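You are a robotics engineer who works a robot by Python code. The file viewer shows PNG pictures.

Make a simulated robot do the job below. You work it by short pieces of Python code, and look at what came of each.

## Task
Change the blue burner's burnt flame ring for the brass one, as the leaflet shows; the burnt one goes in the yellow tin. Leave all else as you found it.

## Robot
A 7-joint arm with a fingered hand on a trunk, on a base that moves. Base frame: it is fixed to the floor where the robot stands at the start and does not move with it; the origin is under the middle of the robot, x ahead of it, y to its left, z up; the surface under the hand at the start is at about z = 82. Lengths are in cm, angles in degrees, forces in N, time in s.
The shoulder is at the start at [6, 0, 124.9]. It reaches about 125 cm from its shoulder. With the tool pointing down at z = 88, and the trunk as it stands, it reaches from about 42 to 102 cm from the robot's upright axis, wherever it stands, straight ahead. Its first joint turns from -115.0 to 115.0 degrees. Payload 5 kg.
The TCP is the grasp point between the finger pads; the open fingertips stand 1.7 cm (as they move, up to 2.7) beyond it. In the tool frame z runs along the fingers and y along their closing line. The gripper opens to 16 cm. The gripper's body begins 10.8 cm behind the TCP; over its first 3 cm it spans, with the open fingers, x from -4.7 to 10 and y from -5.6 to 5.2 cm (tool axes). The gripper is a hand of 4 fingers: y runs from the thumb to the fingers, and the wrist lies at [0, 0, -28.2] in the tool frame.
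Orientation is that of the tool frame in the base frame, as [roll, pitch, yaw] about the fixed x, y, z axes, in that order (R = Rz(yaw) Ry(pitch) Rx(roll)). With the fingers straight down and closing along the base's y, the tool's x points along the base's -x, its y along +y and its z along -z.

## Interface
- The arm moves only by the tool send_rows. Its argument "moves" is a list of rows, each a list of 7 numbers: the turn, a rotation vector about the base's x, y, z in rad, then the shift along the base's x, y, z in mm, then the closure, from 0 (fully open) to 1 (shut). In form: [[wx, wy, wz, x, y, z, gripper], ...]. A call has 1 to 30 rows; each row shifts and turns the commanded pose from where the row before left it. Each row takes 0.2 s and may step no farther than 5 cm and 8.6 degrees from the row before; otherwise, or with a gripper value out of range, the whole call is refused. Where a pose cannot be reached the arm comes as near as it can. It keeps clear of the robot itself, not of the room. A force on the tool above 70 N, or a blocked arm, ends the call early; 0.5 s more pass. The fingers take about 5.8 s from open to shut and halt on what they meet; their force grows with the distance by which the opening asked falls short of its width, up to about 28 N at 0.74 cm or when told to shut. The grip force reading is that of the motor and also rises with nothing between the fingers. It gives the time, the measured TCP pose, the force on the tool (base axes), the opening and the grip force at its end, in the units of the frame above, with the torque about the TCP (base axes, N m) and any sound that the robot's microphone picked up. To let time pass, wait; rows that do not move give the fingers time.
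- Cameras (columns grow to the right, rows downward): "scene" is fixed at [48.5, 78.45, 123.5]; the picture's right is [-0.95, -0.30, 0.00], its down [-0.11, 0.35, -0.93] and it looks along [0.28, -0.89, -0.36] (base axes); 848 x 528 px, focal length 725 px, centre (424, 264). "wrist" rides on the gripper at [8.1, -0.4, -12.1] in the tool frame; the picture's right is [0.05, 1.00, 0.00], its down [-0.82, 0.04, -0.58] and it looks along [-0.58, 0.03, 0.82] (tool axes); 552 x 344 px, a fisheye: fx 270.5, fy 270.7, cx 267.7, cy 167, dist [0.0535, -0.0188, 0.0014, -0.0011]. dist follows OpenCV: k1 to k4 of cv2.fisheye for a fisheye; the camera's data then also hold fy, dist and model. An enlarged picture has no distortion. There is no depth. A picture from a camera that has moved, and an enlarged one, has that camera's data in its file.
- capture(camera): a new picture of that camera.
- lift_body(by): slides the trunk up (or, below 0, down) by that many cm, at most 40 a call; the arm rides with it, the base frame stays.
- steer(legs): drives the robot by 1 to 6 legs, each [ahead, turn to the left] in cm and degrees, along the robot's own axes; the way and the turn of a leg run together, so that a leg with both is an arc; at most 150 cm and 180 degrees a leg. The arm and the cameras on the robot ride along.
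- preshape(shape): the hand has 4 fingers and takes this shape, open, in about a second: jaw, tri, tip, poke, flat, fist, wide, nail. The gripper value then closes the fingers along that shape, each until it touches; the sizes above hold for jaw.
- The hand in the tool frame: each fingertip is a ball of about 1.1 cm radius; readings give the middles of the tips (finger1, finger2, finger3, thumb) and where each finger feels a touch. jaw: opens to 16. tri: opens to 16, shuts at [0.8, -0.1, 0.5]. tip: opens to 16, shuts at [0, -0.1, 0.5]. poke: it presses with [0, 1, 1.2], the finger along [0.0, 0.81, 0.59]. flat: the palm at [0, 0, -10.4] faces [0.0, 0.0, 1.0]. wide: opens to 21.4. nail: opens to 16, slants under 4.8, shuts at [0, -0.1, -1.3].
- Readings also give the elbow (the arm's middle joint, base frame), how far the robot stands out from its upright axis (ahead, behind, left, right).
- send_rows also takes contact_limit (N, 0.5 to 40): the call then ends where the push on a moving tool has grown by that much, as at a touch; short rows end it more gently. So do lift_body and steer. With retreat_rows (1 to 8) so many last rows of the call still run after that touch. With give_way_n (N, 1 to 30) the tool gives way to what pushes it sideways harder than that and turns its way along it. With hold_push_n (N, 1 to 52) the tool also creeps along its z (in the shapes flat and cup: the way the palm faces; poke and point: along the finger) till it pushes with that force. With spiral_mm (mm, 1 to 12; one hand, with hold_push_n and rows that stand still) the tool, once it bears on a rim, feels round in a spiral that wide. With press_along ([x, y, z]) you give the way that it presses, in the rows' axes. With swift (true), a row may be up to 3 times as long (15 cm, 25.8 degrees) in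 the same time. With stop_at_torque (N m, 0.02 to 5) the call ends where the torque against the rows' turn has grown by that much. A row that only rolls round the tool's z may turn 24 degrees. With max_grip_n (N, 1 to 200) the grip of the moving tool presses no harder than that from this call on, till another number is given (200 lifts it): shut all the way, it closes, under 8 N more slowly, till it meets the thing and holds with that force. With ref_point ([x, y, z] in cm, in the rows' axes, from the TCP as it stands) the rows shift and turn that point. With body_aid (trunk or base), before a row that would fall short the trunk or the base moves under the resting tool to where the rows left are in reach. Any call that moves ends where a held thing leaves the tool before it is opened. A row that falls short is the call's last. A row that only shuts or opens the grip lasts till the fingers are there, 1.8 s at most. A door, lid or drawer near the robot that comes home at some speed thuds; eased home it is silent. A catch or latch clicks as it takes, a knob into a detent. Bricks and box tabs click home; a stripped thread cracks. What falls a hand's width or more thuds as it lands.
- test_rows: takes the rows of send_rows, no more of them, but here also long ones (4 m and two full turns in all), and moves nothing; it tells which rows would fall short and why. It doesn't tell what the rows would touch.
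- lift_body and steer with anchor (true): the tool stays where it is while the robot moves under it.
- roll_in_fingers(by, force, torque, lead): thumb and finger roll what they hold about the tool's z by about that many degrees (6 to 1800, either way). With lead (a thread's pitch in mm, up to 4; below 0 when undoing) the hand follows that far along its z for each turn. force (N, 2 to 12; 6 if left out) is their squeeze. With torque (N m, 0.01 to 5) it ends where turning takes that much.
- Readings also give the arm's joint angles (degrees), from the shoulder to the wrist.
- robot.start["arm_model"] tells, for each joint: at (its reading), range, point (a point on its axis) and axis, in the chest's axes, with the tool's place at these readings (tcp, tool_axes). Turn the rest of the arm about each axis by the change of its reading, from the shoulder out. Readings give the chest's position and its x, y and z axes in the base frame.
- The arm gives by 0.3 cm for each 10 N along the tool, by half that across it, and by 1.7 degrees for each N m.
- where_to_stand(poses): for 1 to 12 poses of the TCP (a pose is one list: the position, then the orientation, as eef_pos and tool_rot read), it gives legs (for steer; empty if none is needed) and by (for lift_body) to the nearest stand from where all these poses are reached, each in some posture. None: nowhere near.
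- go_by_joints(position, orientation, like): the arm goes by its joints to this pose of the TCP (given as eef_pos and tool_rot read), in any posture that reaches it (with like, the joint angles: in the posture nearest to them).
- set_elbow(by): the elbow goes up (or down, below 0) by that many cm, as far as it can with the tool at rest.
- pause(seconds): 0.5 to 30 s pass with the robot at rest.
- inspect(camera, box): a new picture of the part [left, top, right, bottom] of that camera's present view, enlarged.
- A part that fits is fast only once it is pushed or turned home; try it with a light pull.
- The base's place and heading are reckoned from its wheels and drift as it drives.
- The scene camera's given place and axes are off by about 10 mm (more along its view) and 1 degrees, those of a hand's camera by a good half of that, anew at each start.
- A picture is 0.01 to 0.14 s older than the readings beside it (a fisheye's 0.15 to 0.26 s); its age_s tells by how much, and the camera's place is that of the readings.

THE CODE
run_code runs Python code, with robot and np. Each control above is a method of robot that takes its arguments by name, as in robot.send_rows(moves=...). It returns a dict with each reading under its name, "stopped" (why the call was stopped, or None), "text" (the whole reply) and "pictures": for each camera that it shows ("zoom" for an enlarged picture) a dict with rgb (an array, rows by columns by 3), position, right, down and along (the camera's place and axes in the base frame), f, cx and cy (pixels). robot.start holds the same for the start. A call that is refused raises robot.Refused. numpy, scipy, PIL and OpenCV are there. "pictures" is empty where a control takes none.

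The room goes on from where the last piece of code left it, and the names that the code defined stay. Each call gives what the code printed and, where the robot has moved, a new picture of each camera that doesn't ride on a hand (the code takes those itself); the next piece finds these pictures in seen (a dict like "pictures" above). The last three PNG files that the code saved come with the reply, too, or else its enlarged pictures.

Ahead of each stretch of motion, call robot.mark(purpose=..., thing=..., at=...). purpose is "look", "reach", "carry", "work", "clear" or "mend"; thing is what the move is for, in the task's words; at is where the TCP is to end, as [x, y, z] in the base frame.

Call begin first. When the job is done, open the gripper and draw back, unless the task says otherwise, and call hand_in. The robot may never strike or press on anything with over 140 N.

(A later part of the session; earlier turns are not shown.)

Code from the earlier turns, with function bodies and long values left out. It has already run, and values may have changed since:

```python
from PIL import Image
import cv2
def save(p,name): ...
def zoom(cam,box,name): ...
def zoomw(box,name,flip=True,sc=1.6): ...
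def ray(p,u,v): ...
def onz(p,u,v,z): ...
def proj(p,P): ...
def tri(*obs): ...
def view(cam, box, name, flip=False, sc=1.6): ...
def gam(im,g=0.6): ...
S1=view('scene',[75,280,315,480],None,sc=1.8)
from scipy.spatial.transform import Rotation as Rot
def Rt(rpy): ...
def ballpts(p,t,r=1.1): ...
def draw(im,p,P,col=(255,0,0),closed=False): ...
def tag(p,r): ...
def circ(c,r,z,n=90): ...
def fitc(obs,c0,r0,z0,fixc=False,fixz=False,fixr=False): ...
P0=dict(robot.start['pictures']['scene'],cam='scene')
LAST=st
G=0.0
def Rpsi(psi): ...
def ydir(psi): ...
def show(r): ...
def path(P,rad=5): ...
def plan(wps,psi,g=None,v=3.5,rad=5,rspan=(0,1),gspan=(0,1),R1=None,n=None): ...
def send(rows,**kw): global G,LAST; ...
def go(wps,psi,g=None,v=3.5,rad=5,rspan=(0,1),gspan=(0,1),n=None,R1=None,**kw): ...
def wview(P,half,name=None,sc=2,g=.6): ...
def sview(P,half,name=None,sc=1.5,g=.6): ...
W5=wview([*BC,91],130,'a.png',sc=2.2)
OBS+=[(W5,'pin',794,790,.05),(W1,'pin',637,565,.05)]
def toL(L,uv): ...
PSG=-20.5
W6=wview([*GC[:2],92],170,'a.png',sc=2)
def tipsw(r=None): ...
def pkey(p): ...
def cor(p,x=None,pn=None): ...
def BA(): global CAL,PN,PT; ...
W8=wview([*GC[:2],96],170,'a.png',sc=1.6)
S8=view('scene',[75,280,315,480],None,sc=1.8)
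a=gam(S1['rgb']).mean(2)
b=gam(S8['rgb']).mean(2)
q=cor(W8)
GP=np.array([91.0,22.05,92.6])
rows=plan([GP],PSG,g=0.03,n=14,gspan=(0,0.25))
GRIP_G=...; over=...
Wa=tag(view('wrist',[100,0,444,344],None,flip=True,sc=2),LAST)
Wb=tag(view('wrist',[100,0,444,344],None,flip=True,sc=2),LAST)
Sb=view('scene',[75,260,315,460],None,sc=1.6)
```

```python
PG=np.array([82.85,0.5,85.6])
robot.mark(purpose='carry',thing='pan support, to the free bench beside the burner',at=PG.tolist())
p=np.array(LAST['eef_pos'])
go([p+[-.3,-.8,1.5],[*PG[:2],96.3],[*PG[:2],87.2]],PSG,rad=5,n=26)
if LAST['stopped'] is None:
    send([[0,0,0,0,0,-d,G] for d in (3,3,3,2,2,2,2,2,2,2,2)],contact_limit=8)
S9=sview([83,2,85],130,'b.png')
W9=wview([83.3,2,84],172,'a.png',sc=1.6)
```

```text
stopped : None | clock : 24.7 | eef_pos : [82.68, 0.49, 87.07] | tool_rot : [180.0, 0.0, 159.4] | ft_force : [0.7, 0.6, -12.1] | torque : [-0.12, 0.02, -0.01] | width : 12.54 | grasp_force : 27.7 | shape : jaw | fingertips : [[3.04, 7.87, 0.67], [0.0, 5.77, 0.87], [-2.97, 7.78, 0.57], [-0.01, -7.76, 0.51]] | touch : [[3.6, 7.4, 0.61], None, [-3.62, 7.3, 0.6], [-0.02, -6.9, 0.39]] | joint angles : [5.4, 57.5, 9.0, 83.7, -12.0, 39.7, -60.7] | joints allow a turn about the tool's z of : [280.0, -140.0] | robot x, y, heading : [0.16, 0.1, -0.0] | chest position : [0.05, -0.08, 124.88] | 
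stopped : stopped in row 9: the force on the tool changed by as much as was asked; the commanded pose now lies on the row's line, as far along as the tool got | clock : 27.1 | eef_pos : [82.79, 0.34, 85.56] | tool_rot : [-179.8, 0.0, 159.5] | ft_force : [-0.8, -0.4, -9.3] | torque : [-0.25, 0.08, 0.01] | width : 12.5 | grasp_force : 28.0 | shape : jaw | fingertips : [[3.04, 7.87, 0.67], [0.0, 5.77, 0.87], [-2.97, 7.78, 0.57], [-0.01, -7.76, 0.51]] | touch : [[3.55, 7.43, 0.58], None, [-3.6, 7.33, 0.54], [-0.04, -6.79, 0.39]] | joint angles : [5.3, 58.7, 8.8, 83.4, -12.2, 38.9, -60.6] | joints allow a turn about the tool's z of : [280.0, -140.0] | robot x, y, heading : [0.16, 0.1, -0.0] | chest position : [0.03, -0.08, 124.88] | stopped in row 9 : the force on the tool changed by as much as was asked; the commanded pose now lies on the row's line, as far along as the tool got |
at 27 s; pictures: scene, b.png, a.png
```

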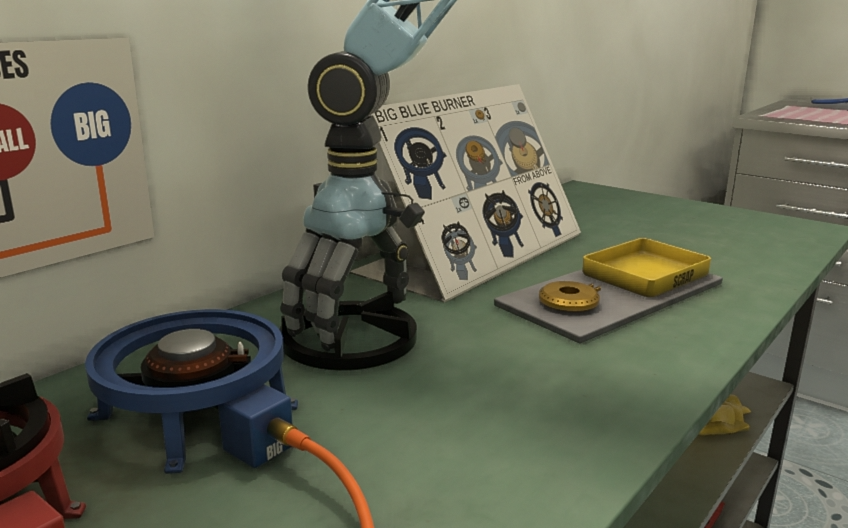

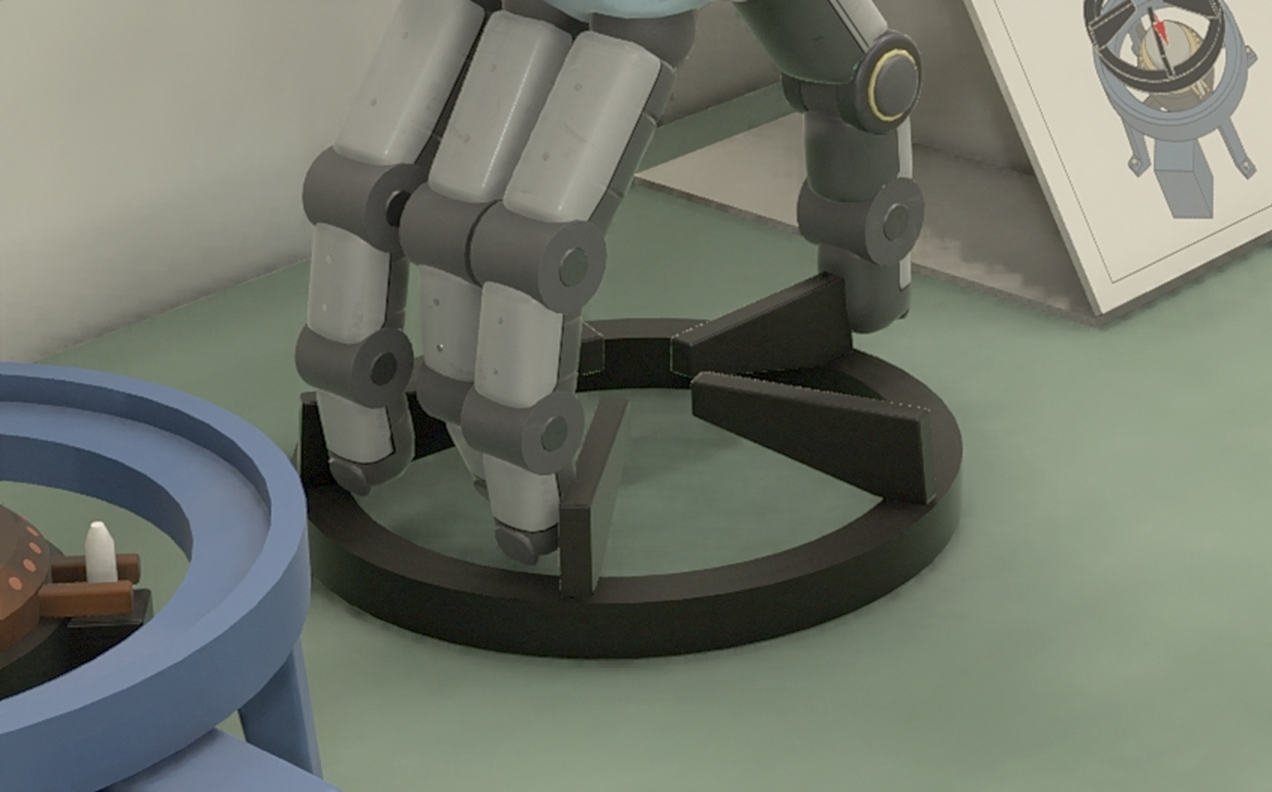

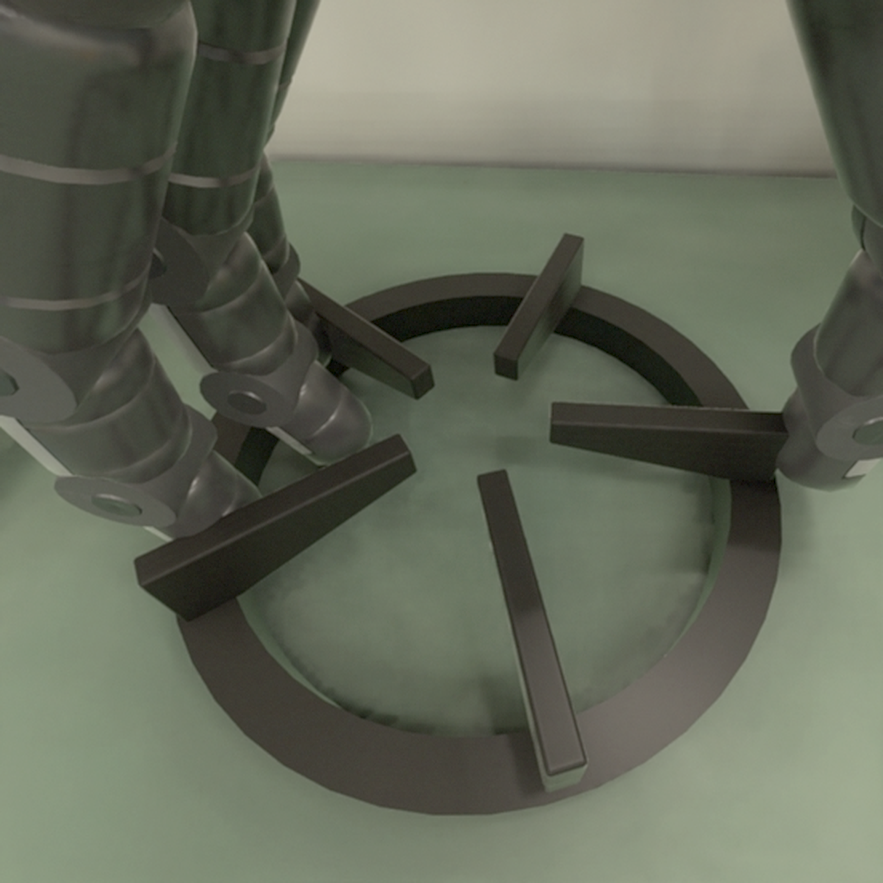

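```python
PARK_G=dict(LAST)
send([[0,0,0,0,0,-1.5,G],[0,0,0,0,0,-1,G]])
PARK_G2=dict(LAST)
robot.mark(purpose='clear',thing='pan support',at=[83.5,2.5,94.0])
send([[0,0,0,0,0,0,0.03]]+[[0,0,0,x,y,z,0.03] for x,y,z in ((0,0,4),(0,0,10),(0,0,16),(1,3,20),(2,6,18),(2,6,12),(1,4,5))])
LAST=robot.preshape(shape='tip');G=0.0;show(LAST)
S10=view('scene',[75,285,305,428],None,sc=1.8);Image.fromarray(gam(S10['rgb'])).save('a.png')
S11=view('scene',[130,315,265,399],None,sc=1.8);Image.fromarray(gam(S11['rgb'])).save('b.png')
```

```text
stopped : None | clock : 27.5 | eef_pos : [82.78, 0.34, 85.53] | tool_rot : [-179.9, 0.0, 159.5] | ft_force : [-2.4, 0.4, -2.2] | torque : [-0.13, 0.09, 0.02] | width : 12.5 | grasp_force : 27.8 | shape : jaw | fingertips : [[3.04, 7.87, 0.67], [0.0, 5.77, 0.87], [-2.97, 7.78, 0.57], [-0.01, -7.76, 0.51]] | touch : [[3.64, 7.36, 0.55], None, [-3.65, 7.29, 0.62], [0.04, -6.79, 0.36]] | joint angles : [5.3, 58.8, 8.8, 83.3, -12.2, 38.8, -60.6] | joints allow a turn about the tool's z of : [280.0, -140.0] | robot x, y, heading : [0.16, 0.1, -0.0] | chest position : [0.12, -0.07, 124.79] | 
stopped : None | clock : 31.9 | eef_pos : [83.51, 2.43, 93.69] | tool_rot : [-179.8, 0.1, 159.4] | ft_force : [-0.1, -0.9, 0.5] | torque : [0.01, 0.0, -0.01] | width : 15.55 | grasp_force : 0.0 | shape : jaw | fingertips : [[2.99, 8.83, 0.64], [-0.01, 8.87, 0.72], [-3.0, 8.79, 0.72], [0.02, -9.15, 0.39]] | joint angles : [4.5, 52.8, 9.9, 83.3, -11.4, 45.0, -59.7] | joints allow a turn about the tool's z of : [280.0, -140.0] | robot x, y, heading : [0.16, 0.1, -0.0] | chest position : [0.12, -0.07, 124.78] | 
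stopped : None | clock : 32.8 | eef_pos : [83.49, 2.43, 93.71] | tool_rot : [-179.8, 0.1, 159.4] | ft_force : [-0.4, 0.4, -0.9] | torque : [0.02, 0.0, -0.04] | width : 15.98 | grasp_force : 0.1 | shape : tip | fingertips : [[3.04, 12.18, -1.33], [-0.01, 8.97, 0.59], [-2.95, 12.37, -1.26], [-0.01, -9.26, 0.44]] | joint angles : [4.5, 52.8, 9.9, 83.3, -11.4, 44.9, -59.7] | robot x, y, heading : [0.16, 0.1, -0.0] | chest position : [0.11, -0.07, 124.78] |
at 33 s; pictures: scene, a.png, b.png
```

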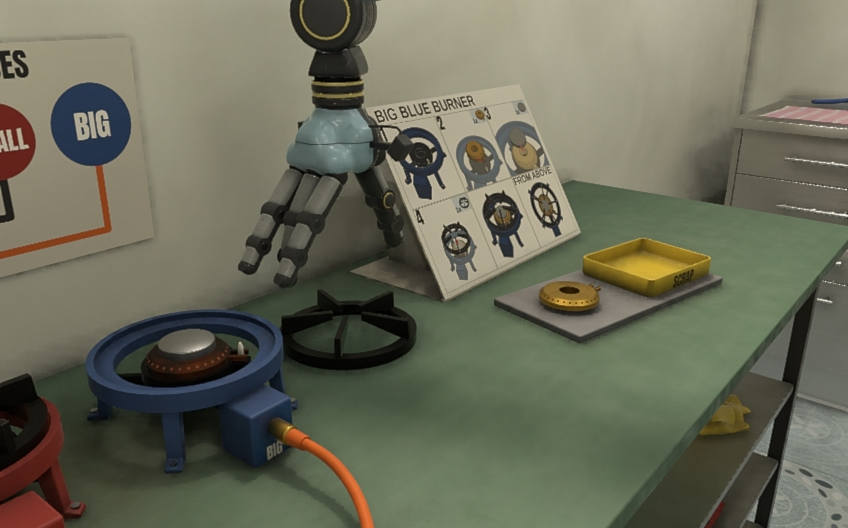

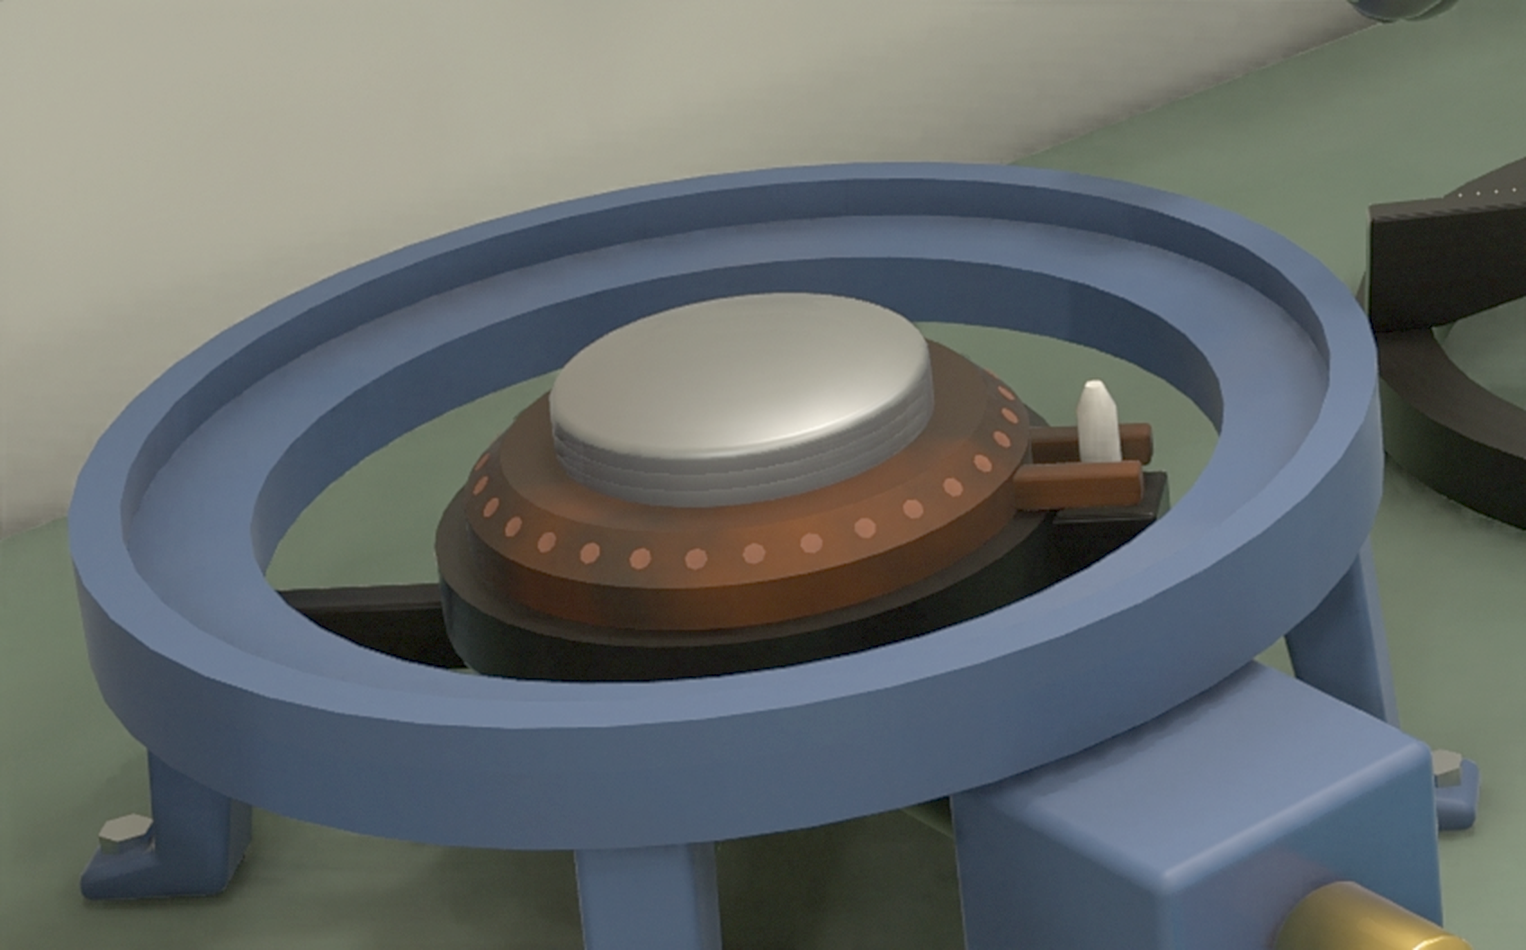

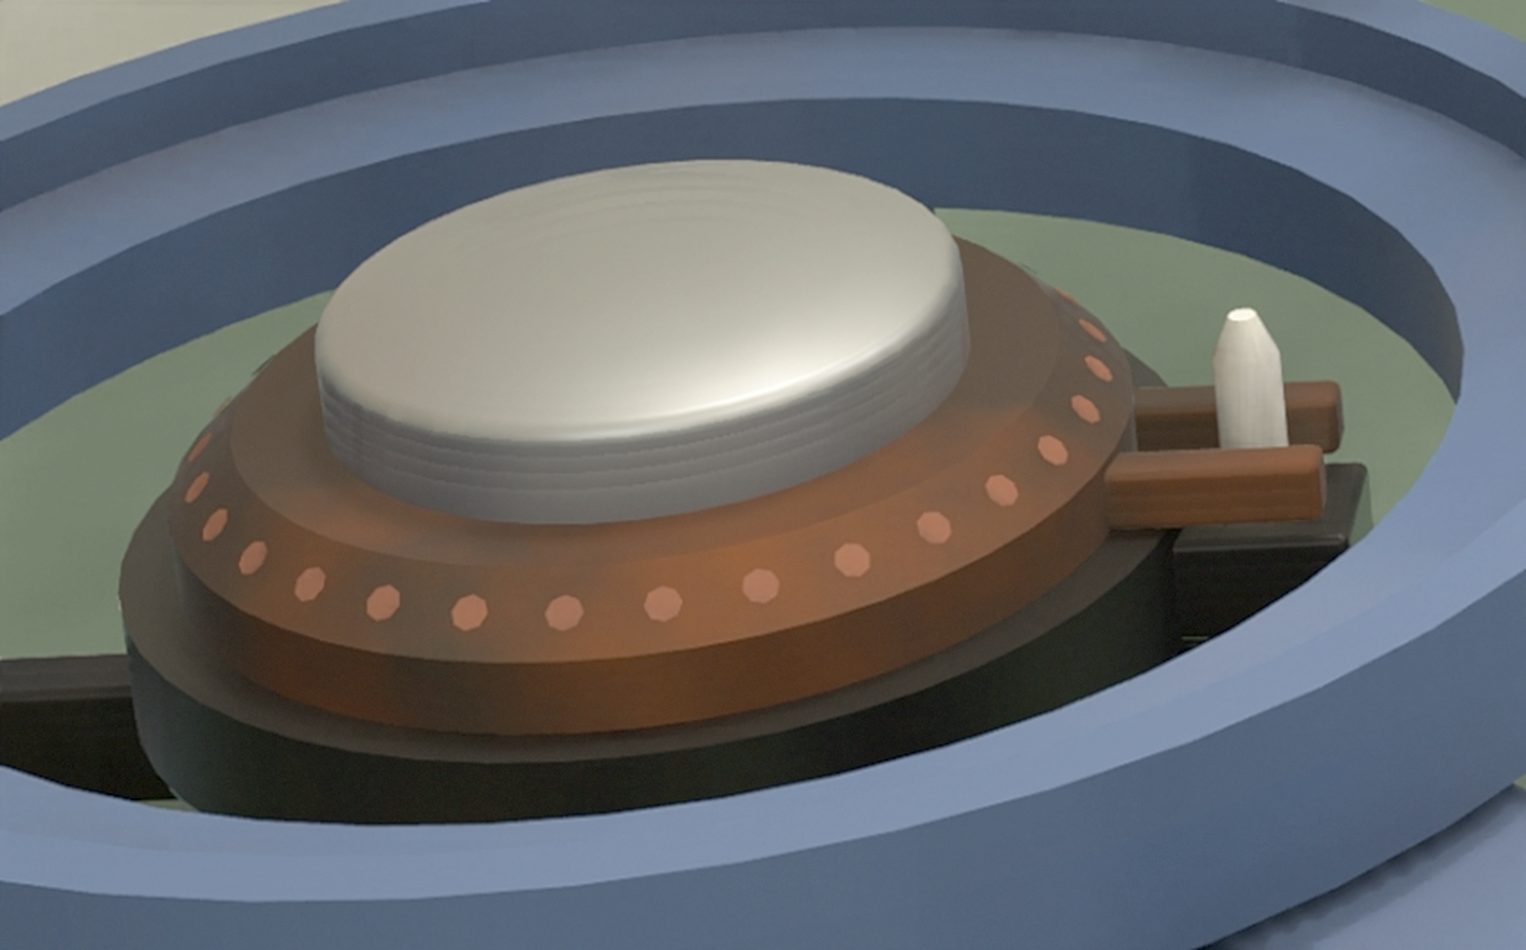

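```python
OBS+=[(S11,'pin',1241,314,.04),(W8,'pin',589,649,.05)]
OBS=[o for o in OBS if not(o[0] is W6 and o[1]=='oE')]
BA();GC=np.mean([PT[a+k] for k in 'ABCDE' for a in 'oi'],0);print(GC,PT['pin'])
F={}
F['rim outer top']=fitc([(S10,[(70,520),(130,625),(300,703),(550,728),(800,705),(1100,620),(1300,502),(1378,365),(1300,245),(1100,177),(900,162),(600,193),(300,292),(150,395)]),(W5,[(172,700),(300,1030),(600,1149),(900,1040),(1068,690)])],GC,9.5,89.7)
BC=F['rim outer top'][0][:2]
F['rim inner top']=fitc([(S10,[(121,515),(200,628),(400,692),(600,700),(900,660),(1200,535),(1330,380),(1250,250),(1100,195),(900,178),(600,212),(300,318)])],BC,8.9,89.7,fixc=True)
F['ledge outer']=fitc([(S10,[(900,215),(600,249),(300,365),(1100,230),(1250,288)])],BC,F['rim inner top'][0][2],89,fixc=True,fixr=True)
F['ledge inner']=fitc([(S10,[(251,530),(300,440),(500,326),(850,257),(1100,290),(1222,410)]),(W5,[(630,349),(500,378),(300,650),(800,405)])],BC,7.2,89,fixc=True)
F['body top']=fitc([(S11,[(119,590),(200,700),(350,751),(520,763),(800,726),(1000,655),(1150,555)]),(W5,[(829,640),(600,850),(480,790),(428,650)])],BC,4.7,88,fixc=True)
F['ring low']=fitc([(S11,[(260,683),(380,722),(540,735),(800,700),(1000,620),(1100,540)])],BC,4.2,88,fixc=True)
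F['ring mid']=fitc([(S11,[(170,520),(240,603),(380,651),(540,663),(800,626),(1000,545),(1100,468),(1134,385)]),(W5,[(620,819),(500,779),(812,650),(443,680)])],BC,4.2,88.8)
F['ring top']=fitc([(S11,[(231,440),(300,520),(420,558),(560,564),(800,522),(1000,425),(1059,330)])],BC,3.6,89.4,fixc=True)
F['cap low']=fitc([(S11,[(323,430),(400,497),(560,524),(750,496),(900,430),(969,340)]),(W5,[(620,736),(540,710)])],BC,2.8,89.4,fixc=True)
F['cap top']=fitc([(S11,[(315,355),(400,420),(560,445),(750,418),(900,350),(961,262),(880,183),(720,159),(500,195),(380,256)]),(W5,[(625,476),(752,600),(620,724),(540,697),(700,694)]),(W6,[(610,516),(720,612),(590,715),(520,684)])],BC,2.8,90.2)
for k,v in F.items(): print(k,v)
q=cor(S11);print('fork',onz(q,1322,452,88.75),onz(q,1338,387,88.75),onz(q,1115,462,88.75),onz(q,1135,393,88.75))
q=cor(W5);print('fork',onz(q,789,851,88.75),onz(q,834,806,88.75),onz(q,729,787,88.75),onz(q,777,742,88.75))
```

```text
cal [-0.96  1.22 -0.23 -1.16 -0.22  0.73  0.27  0.07  0.98 -0.11 -0.17 -0.26] 
sd [0.22 0.24 0.24 0.18 0.15 0.17 0.08 0.09 0.08 0.19 0.17 0.17] cost 18.084850380773133
[[ 0.02  0.01  0.02  0.03 -0.03 -0.02]
 [-0.1  -0.03 -0.02 -0.01  0.04  0.  ]
 [-0.01 -0.02  0.   -0.01  0.   -0.  ]
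 [ 0.08  0.02  0.03  0.   -0.02  0.02]]
big [('iD', 'wrist', 0.08)]
[91.6  23.57 92.85] [86.79 21.38 89.77]
rim outer top (array([91.58, 23.58,  9.56, 89.59]), 0.04)
rim inner top (array([91.58, 23.58,  8.88, 89.59]), 0.015)
ledge outer (array([91.58, 23.58,  8.88, 88.88]), 0.035)
ledge inner (array([91.58, 23.58,  7.23, 88.88]), 0.08)
body top (array([91.58, 23.58,  4.67, 88.06]), 0.028)
ring low (array([91.58, 23.58,  4.12, 88.03]), 0.006)
ring mid (array([91.53, 23.62,  4.2 , 88.82]), 0.019)
ring top (array([91.58, 23.58,  3.59, 89.43]), 0.014)
cap low (array([91.58, 23.58,  2.8 , 89.42]), 0.019)
cap top (array([91.64, 23.56,  2.81, 90.19]), 0.031)
fork [85.76 21.84 88.75] [86.31 20.65 88.75] [87.43 22.61 88.75] [88.02 21.35 88.75]
fork [85.96 21.72 88.75] [86.49 20.55 88.75] [87.46 22.49 88.75] [88.02 21.24 88.75]
at 33 s; pictures: none, as the robot has not moved
```

```python
CAPC=np.array([91.62,23.57])
CP=np.r_[CAPC,91.15]
robot.mark(purpose='reach',thing='burner cap',at=CP.tolist())
go([CP+[-1,-2.5,4.5],CP+[0,0,3.6],CP+[0,0,1.6]],PSG,g=0.555,n=18,rad=3,gspan=(0,.95))
tp=tipsw();print(tp)
def overlay(W,name,circles=(),balls=True,pts=(),g=.6):
    im=gam(W['rgb'],g).copy();q=cor(W);tp=tipsw()
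    if balls:
        draw(im,q,ballpts(q,tp[1],1.1));draw(im,q,ballpts(q,tp[3],1.3))
    for c,r,z in circles: draw(im,q,circ(c,r,z),(0,255,255))
    for P in pts:
        u,v=proj(q,P)[0];cv2.drawMarker(im,(int(round(u)),int(round(v))),(255,0,255),cv2.MARKER_CROSS,14,1)
    Image.fromarray(im).save(name)
W10=wview([*BC,90],140,sc=2);overlay(W10,'a.png',[(CAPC,2.8,90.2),(BC,8.88,89.59)],pts=[PT['pin']])
S12=sview([*BC,91.5],110);overlay(S12,'b.png')
```

```text
stopped : None | clock : 36.9 | eef_pos : [91.5, 23.6, 92.9] | tool_rot : [-179.8, 0.1, 159.4] | ft_force : [-0.9, 0.5, 0.3] | torque : [-0.02, 0.01, 0.02] | width : 7.04 | grasp_force : 0.1 | shape : tip | fingertips : [[3.04, 12.18, -1.33], [-0.02, 4.59, 0.57], [-2.98, 12.45, -1.48], [0.0, -4.81, 0.37]] | joint angles : [-10.9, 65.8, 10.1, 56.3, -10.9, 58.8, -48.7] | joints allow a turn about the tool's z of : [250.0, -140.0] | robot x, y, heading : [0.16, 0.1, -0.0] | chest position : [0.1, -0.07, 124.78] | 
[[92.94 36.08 94.18]
 [93.13 27.89 92.31]
 [98.67 34.21 94.34]
 [89.81 19.1  92.55]]
at 37 s; pictures: scene, a.png, b.png
```

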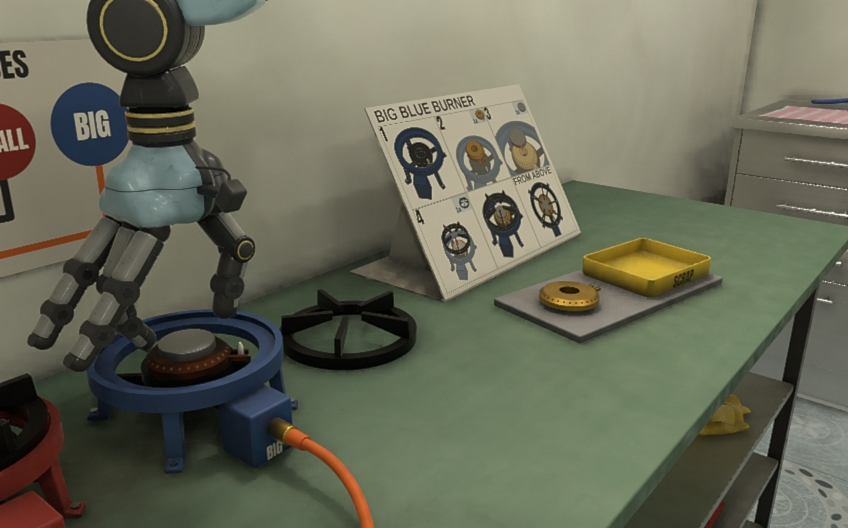

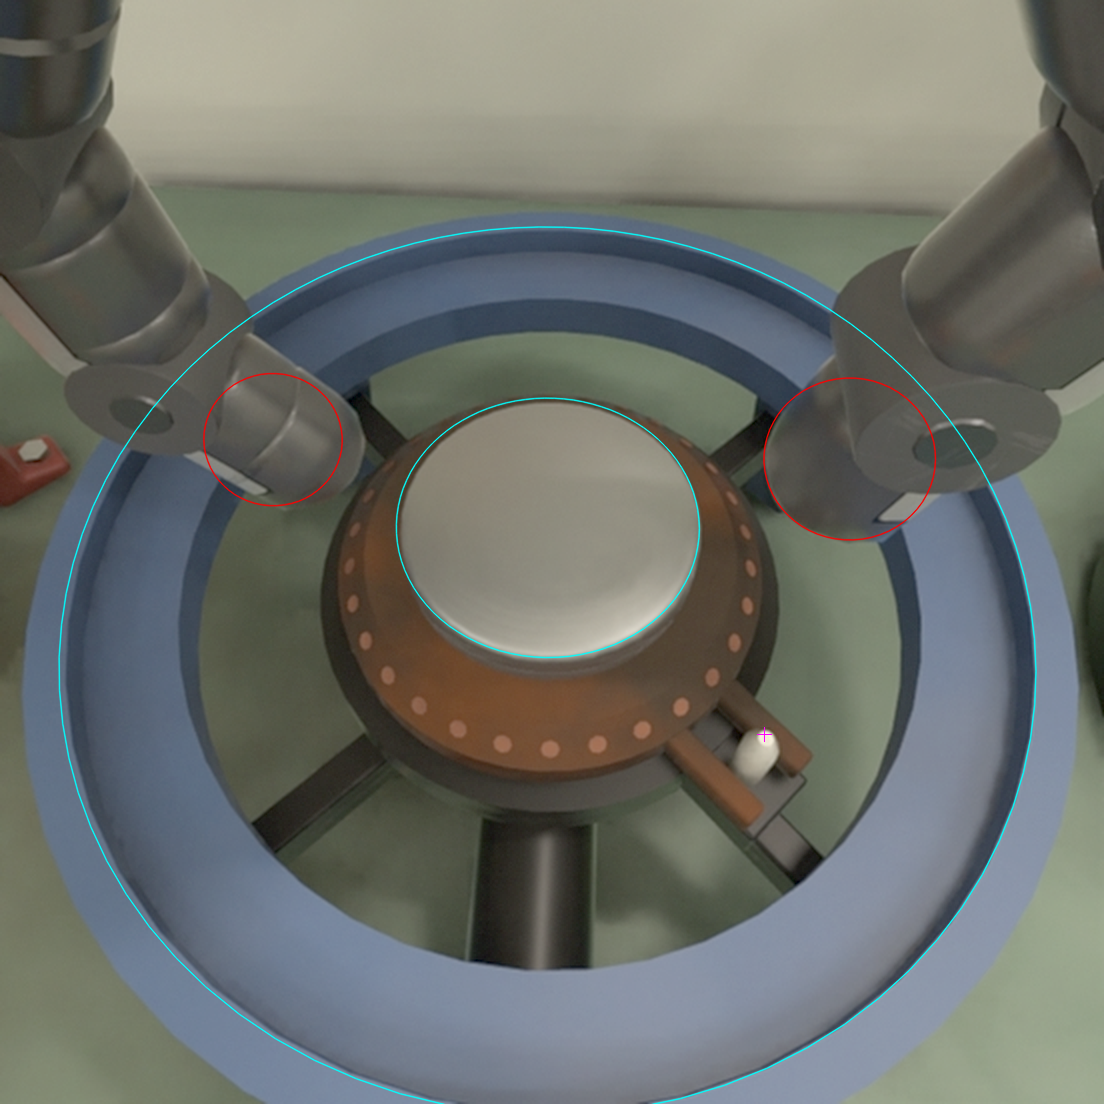

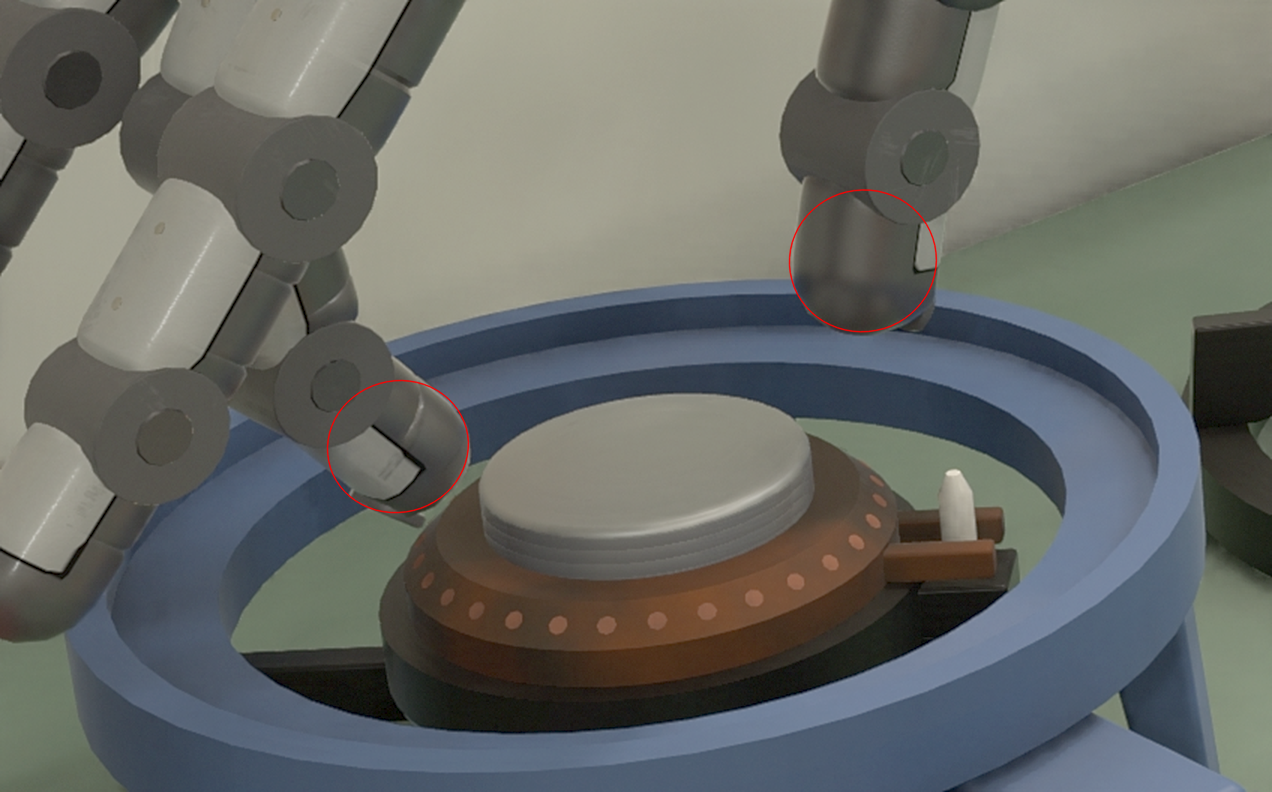

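```python
print('red rim',fitc([(W8,[(160,548),(100,620),(0,690)]),(P0,[(62,430),(40,470),(10,485)])],[99,48],8,89,fixz=True))
def Rtilt(psi,a):
    # finger side (+y) up by a degrees
    xw=np.cross(ydir(psi),[0,0,1.]); return Rot.from_rotvec(xw*np.radians(a)).as_matrix()@Rpsi(psi)
print(Rtilt(PSG,1.5)@[0,4,0])
CP=np.r_[CAPC,91.7]+0.06*ydir(PSG)
go([CP],None,R1=Rtilt(PSG,1.5),g=0.605,n=4)
send([[0,0,0,0,0,-1,G]]*10,contact_limit=2)
S13=sview([*BC,90.5],80);overlay(S13,'b.png')
W11=wview([*BC,90],110,sc=1.8);overlay(W11,'a.png',[(CAPC,2.8,90.2)],pts=[PT['pin']])
```

```text
red rim (array([101.39,  45.28,  10.62,  89.  ]), 0.171)
[1.4  3.75 0.1 ]
stopped : None | clock : 38.1 | eef_pos : [91.65, 23.71, 91.57] | tool_rot : [178.4, -0.2, 159.7] | ft_force : [0.3, 0.0, 0.0] | torque : [0.01, -0.01, -0.01] | width : 6.25 | grasp_force : 0.1 | shape : tip | fingertips : [[3.03, 12.59, -1.49], [-0.03, 4.19, 0.53], [-2.98, 12.45, -1.48], [0.03, -4.52, 0.45]] | joint angles : [-10.0, 66.4, 10.9, 57.1, -10.4, 56.5, -49.7] | joints allow a turn about the tool's z of : [250.0, -140.0] | robot x, y, heading : [0.16, 0.1, -0.0] | chest position : [0.1, -0.06, 124.78] | 
stopped : None | clock : 40.4 | eef_pos : [91.66, 23.51, 90.78] | tool_rot : [178.4, -0.1, 159.7] | ft_force : [-1.0, -0.4, 1.4] | torque : [0.01, -0.01, 0.01] | width : 6.34 | grasp_force : 0.1 | shape : tip | fingertips : [[3.03, 12.59, -1.49], [-0.03, 4.19, 0.53], [-2.98, 12.45, -1.48], [-0.07, -4.53, 0.37]] | touch : [None, None, None, [-0.01, -3.55, 1.13]] | joint angles : [-10.0, 67.0, 10.8, 56.9, -10.5, 56.0, -49.7] | joints allow a turn about the tool's z of : [250.0, -140.0] | robot x, y, heading : [0.16, 0.1, -0.0] | chest position : [0.11, -0.06, 124.78] |
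at 40 s; pictures: scene, b.png, a.png
```

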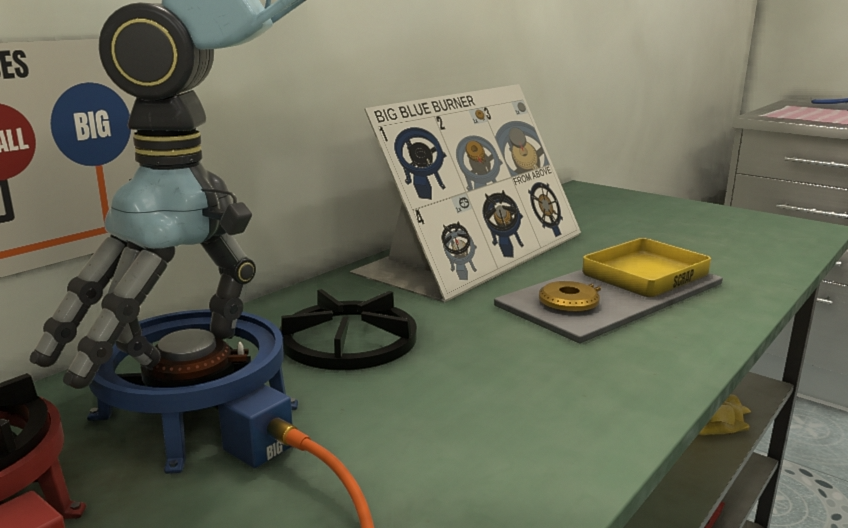

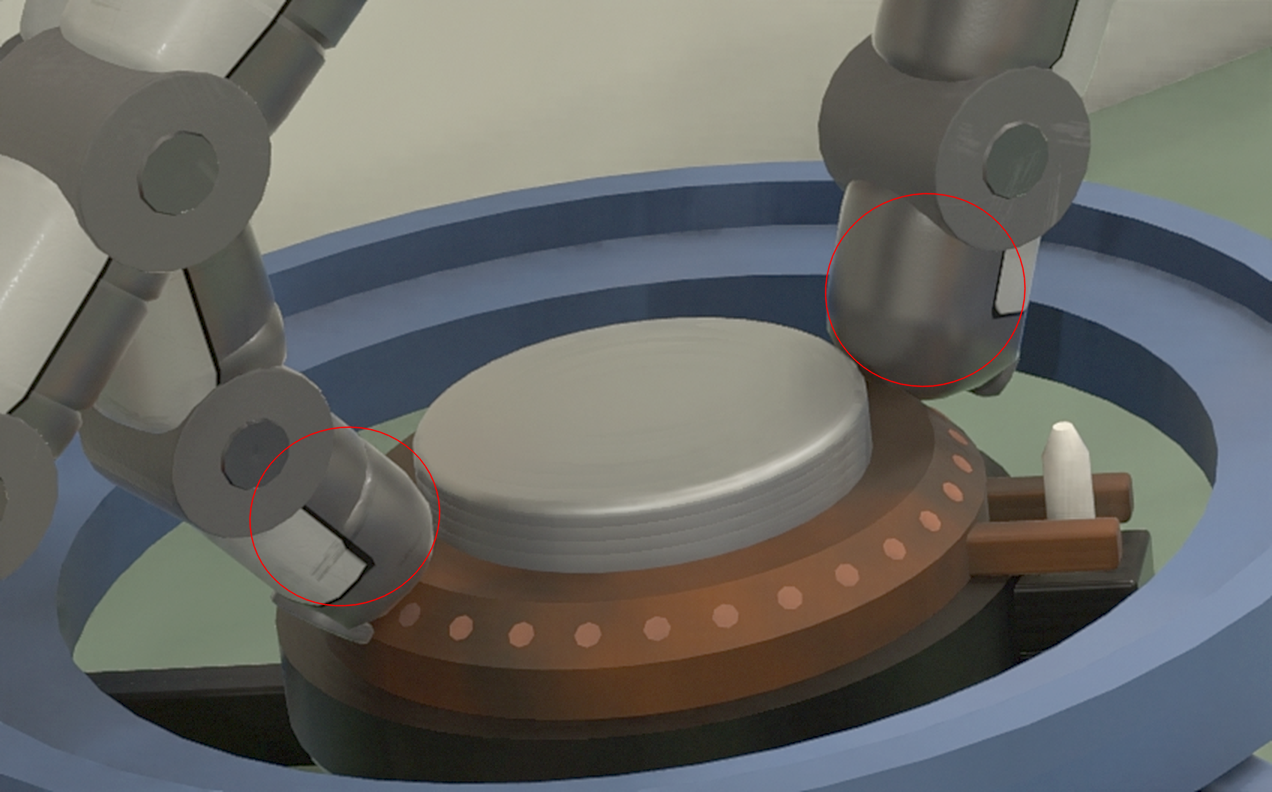

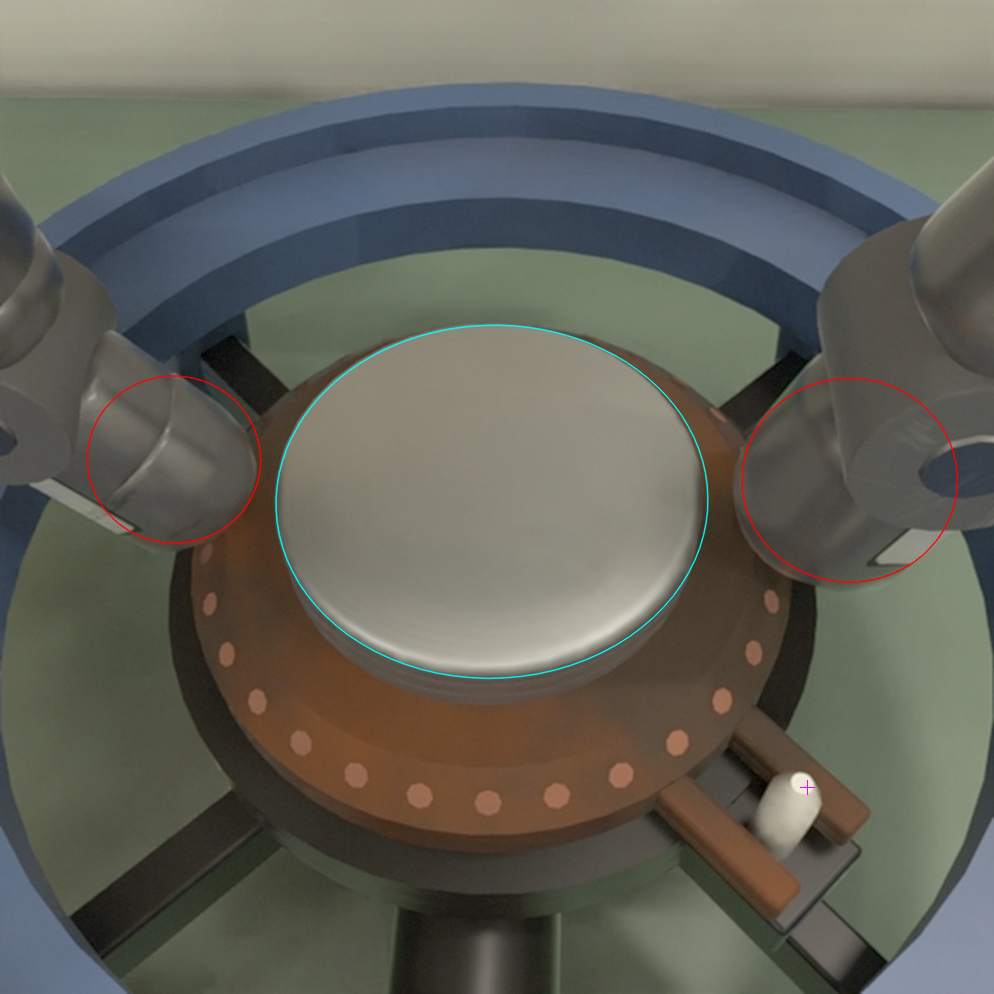

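```python
send([[0,0,0,0,0,2,G],[0,0,0,0,0,1.8,G],[0,0,0,0,0,0,0.72],[0,0,0,0,0,0,0.72],[0,0,0,0,0,0,0.72]],max_grip_n=12)
GRIP_C=dict(LAST)
S13=sview([*BC,90.5],80);overlay(S13,'b.png',balls=False)
W12=wview([*BC,90],110,sc=1.8);overlay(W12,'a.png',[(CAPC,2.8,90.2)],pts=[PT['pin']],balls=False)
```

```text
stopped : None | clock : 42.5 | eef_pos : [91.58, 23.6, 91.21] | tool_rot : [178.3, -0.1, 159.8] | ft_force : [0.0, 2.5, 2.3] | mean force : [0.88, 1.52, 2.03] | torque : [0.14, -0.05, -0.04] | width : 5.01 | grasp_force : 5.4 | shape : tip | fingertips : [[2.95, 11.25, -0.51], [0.07, 3.49, 0.54], [-2.97, 11.31, -0.56], [-0.02, -3.67, 0.37]] | touch : [None, [0.23, 3.12, 1.52], None, [0.11, -2.69, 0.81]] | joint angles : [-9.9, 66.6, 11.0, 57.2, -10.4, 56.0, -49.8] | joints allow a turn about the tool's z of : [250.0, -140.0] | robot x, y, heading : [0.16, 0.1, -0.0] | chest position : [0.1, -0.05, 124.78] |
at 42 s; pictures: scene, b.png, a.png
```

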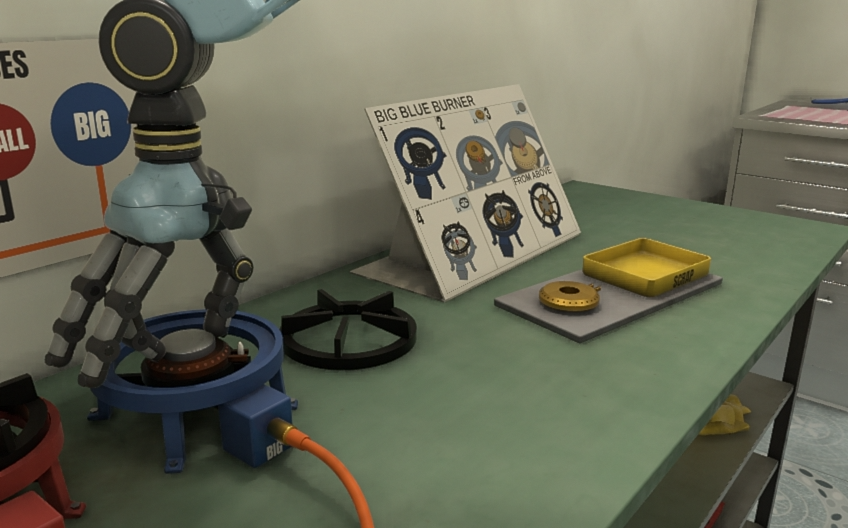

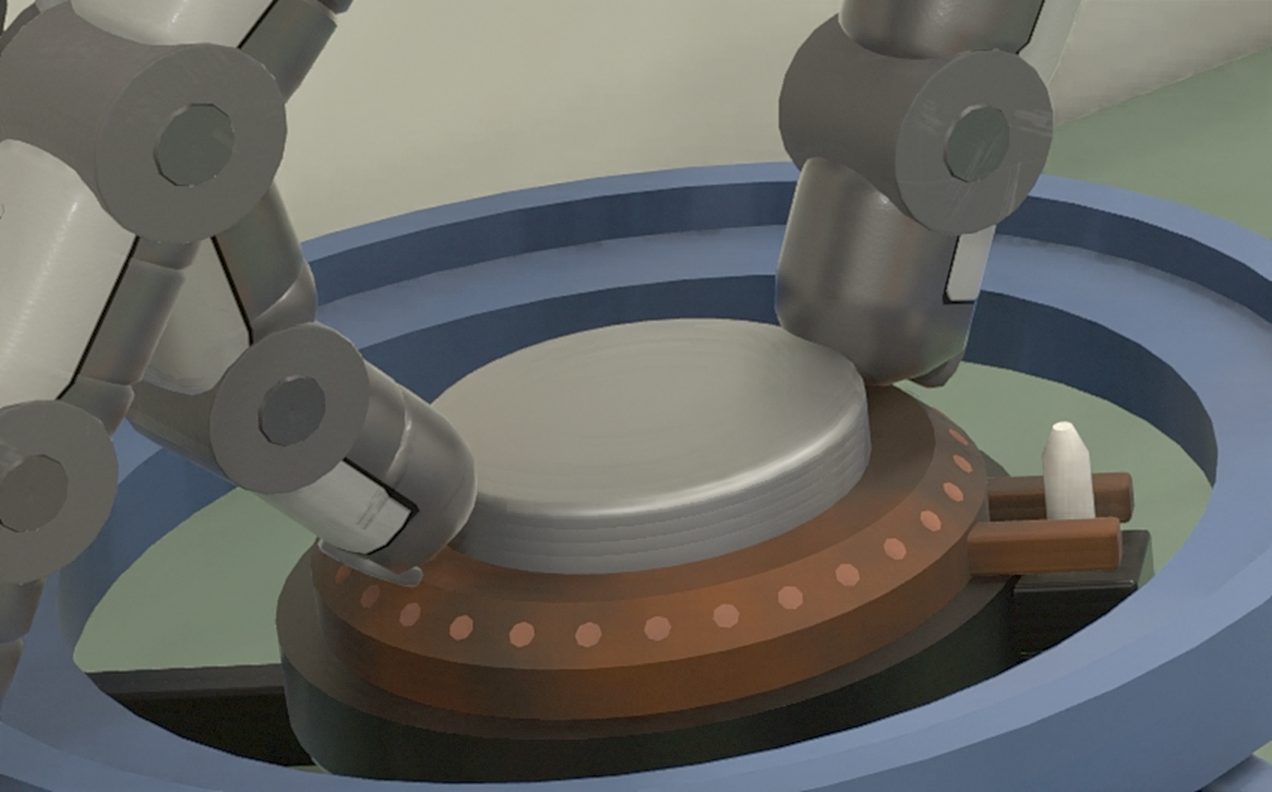

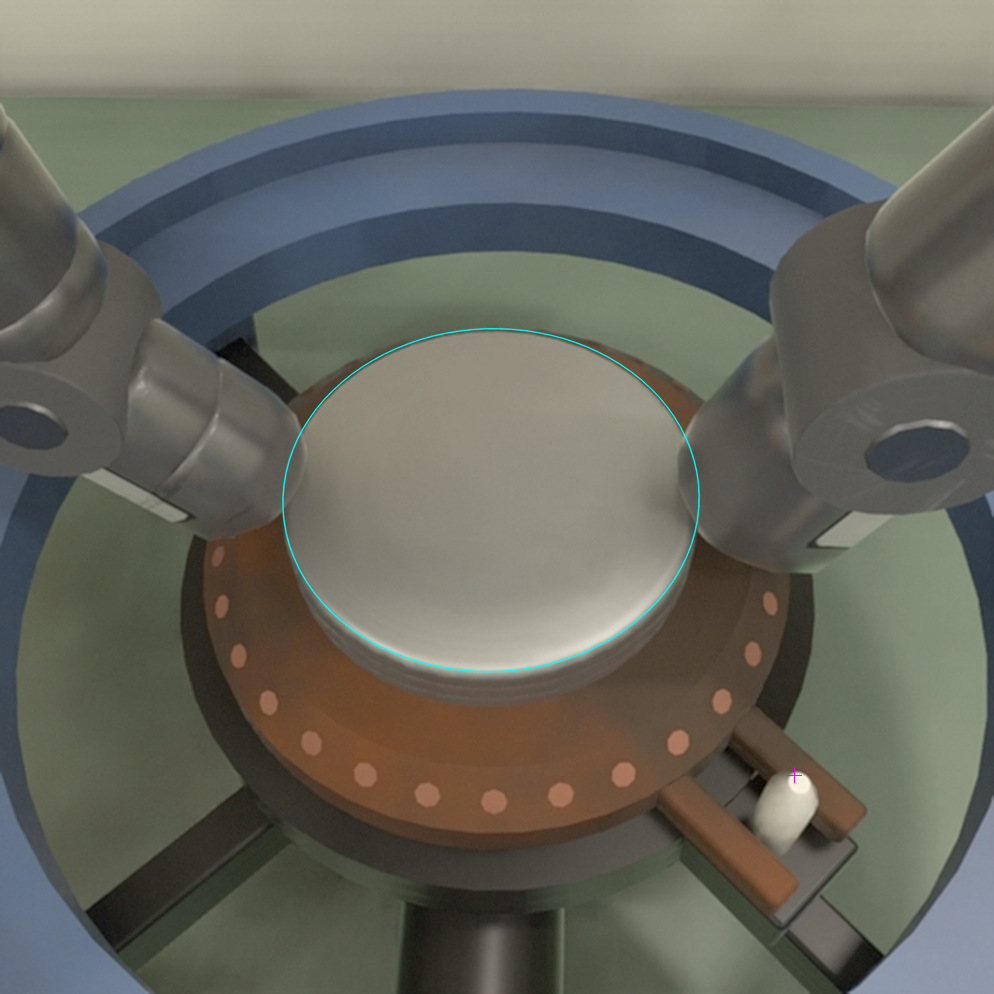

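```python
PC=np.array([68.5,5.5,84.3])
robot.mark(purpose='carry',thing='burner cap, to the free bench',at=PC.tolist())
send([[0,0,0,0,0,d,0.745] for d in (0.5,1,2,3,4,5,5,3)]+[[0,0,0,0,0,0,0.745]]*2)
S14=sview([*BC,91.5],80);overlay(S14,'b.png',balls=False)
W13=wview([*BC,92],110,sc=1.8);overlay(W13,'a.png',pts=[PT['pin']],balls=False)
```

```text
stopped : stopped in row 7: the held thing left the tool; the commanded pose is now the measured one | clock : 44.2 | eef_pos : [91.64, 23.61, 93.02] | tool_rot : [178.4, 0.0, 159.8] | ft_force : [0.7, 0.0, 0.6] | torque : [-0.04, -0.01, 0.01] | width : 3.88 | grasp_force : 0.1 | shape : tip | fingertips : [[2.96, 12.41, -1.42], [0.01, 3.08, 0.72], [-2.98, 12.32, -1.18], [0.03, -3.33, 0.33]] | joint angles : [-9.9, 65.4, 11.0, 57.2, -10.3, 57.3, -49.8] | joints allow a turn about the tool's z of : [250.0, -140.0] | robot x, y, heading : [0.16, 0.1, -0.0] | chest position : [0.11, -0.06, 124.78] | stopped in row 7 : the held thing left the tool; the commanded pose is now the measured one |
at 44 s; pictures: scene, b.png, a.png
```

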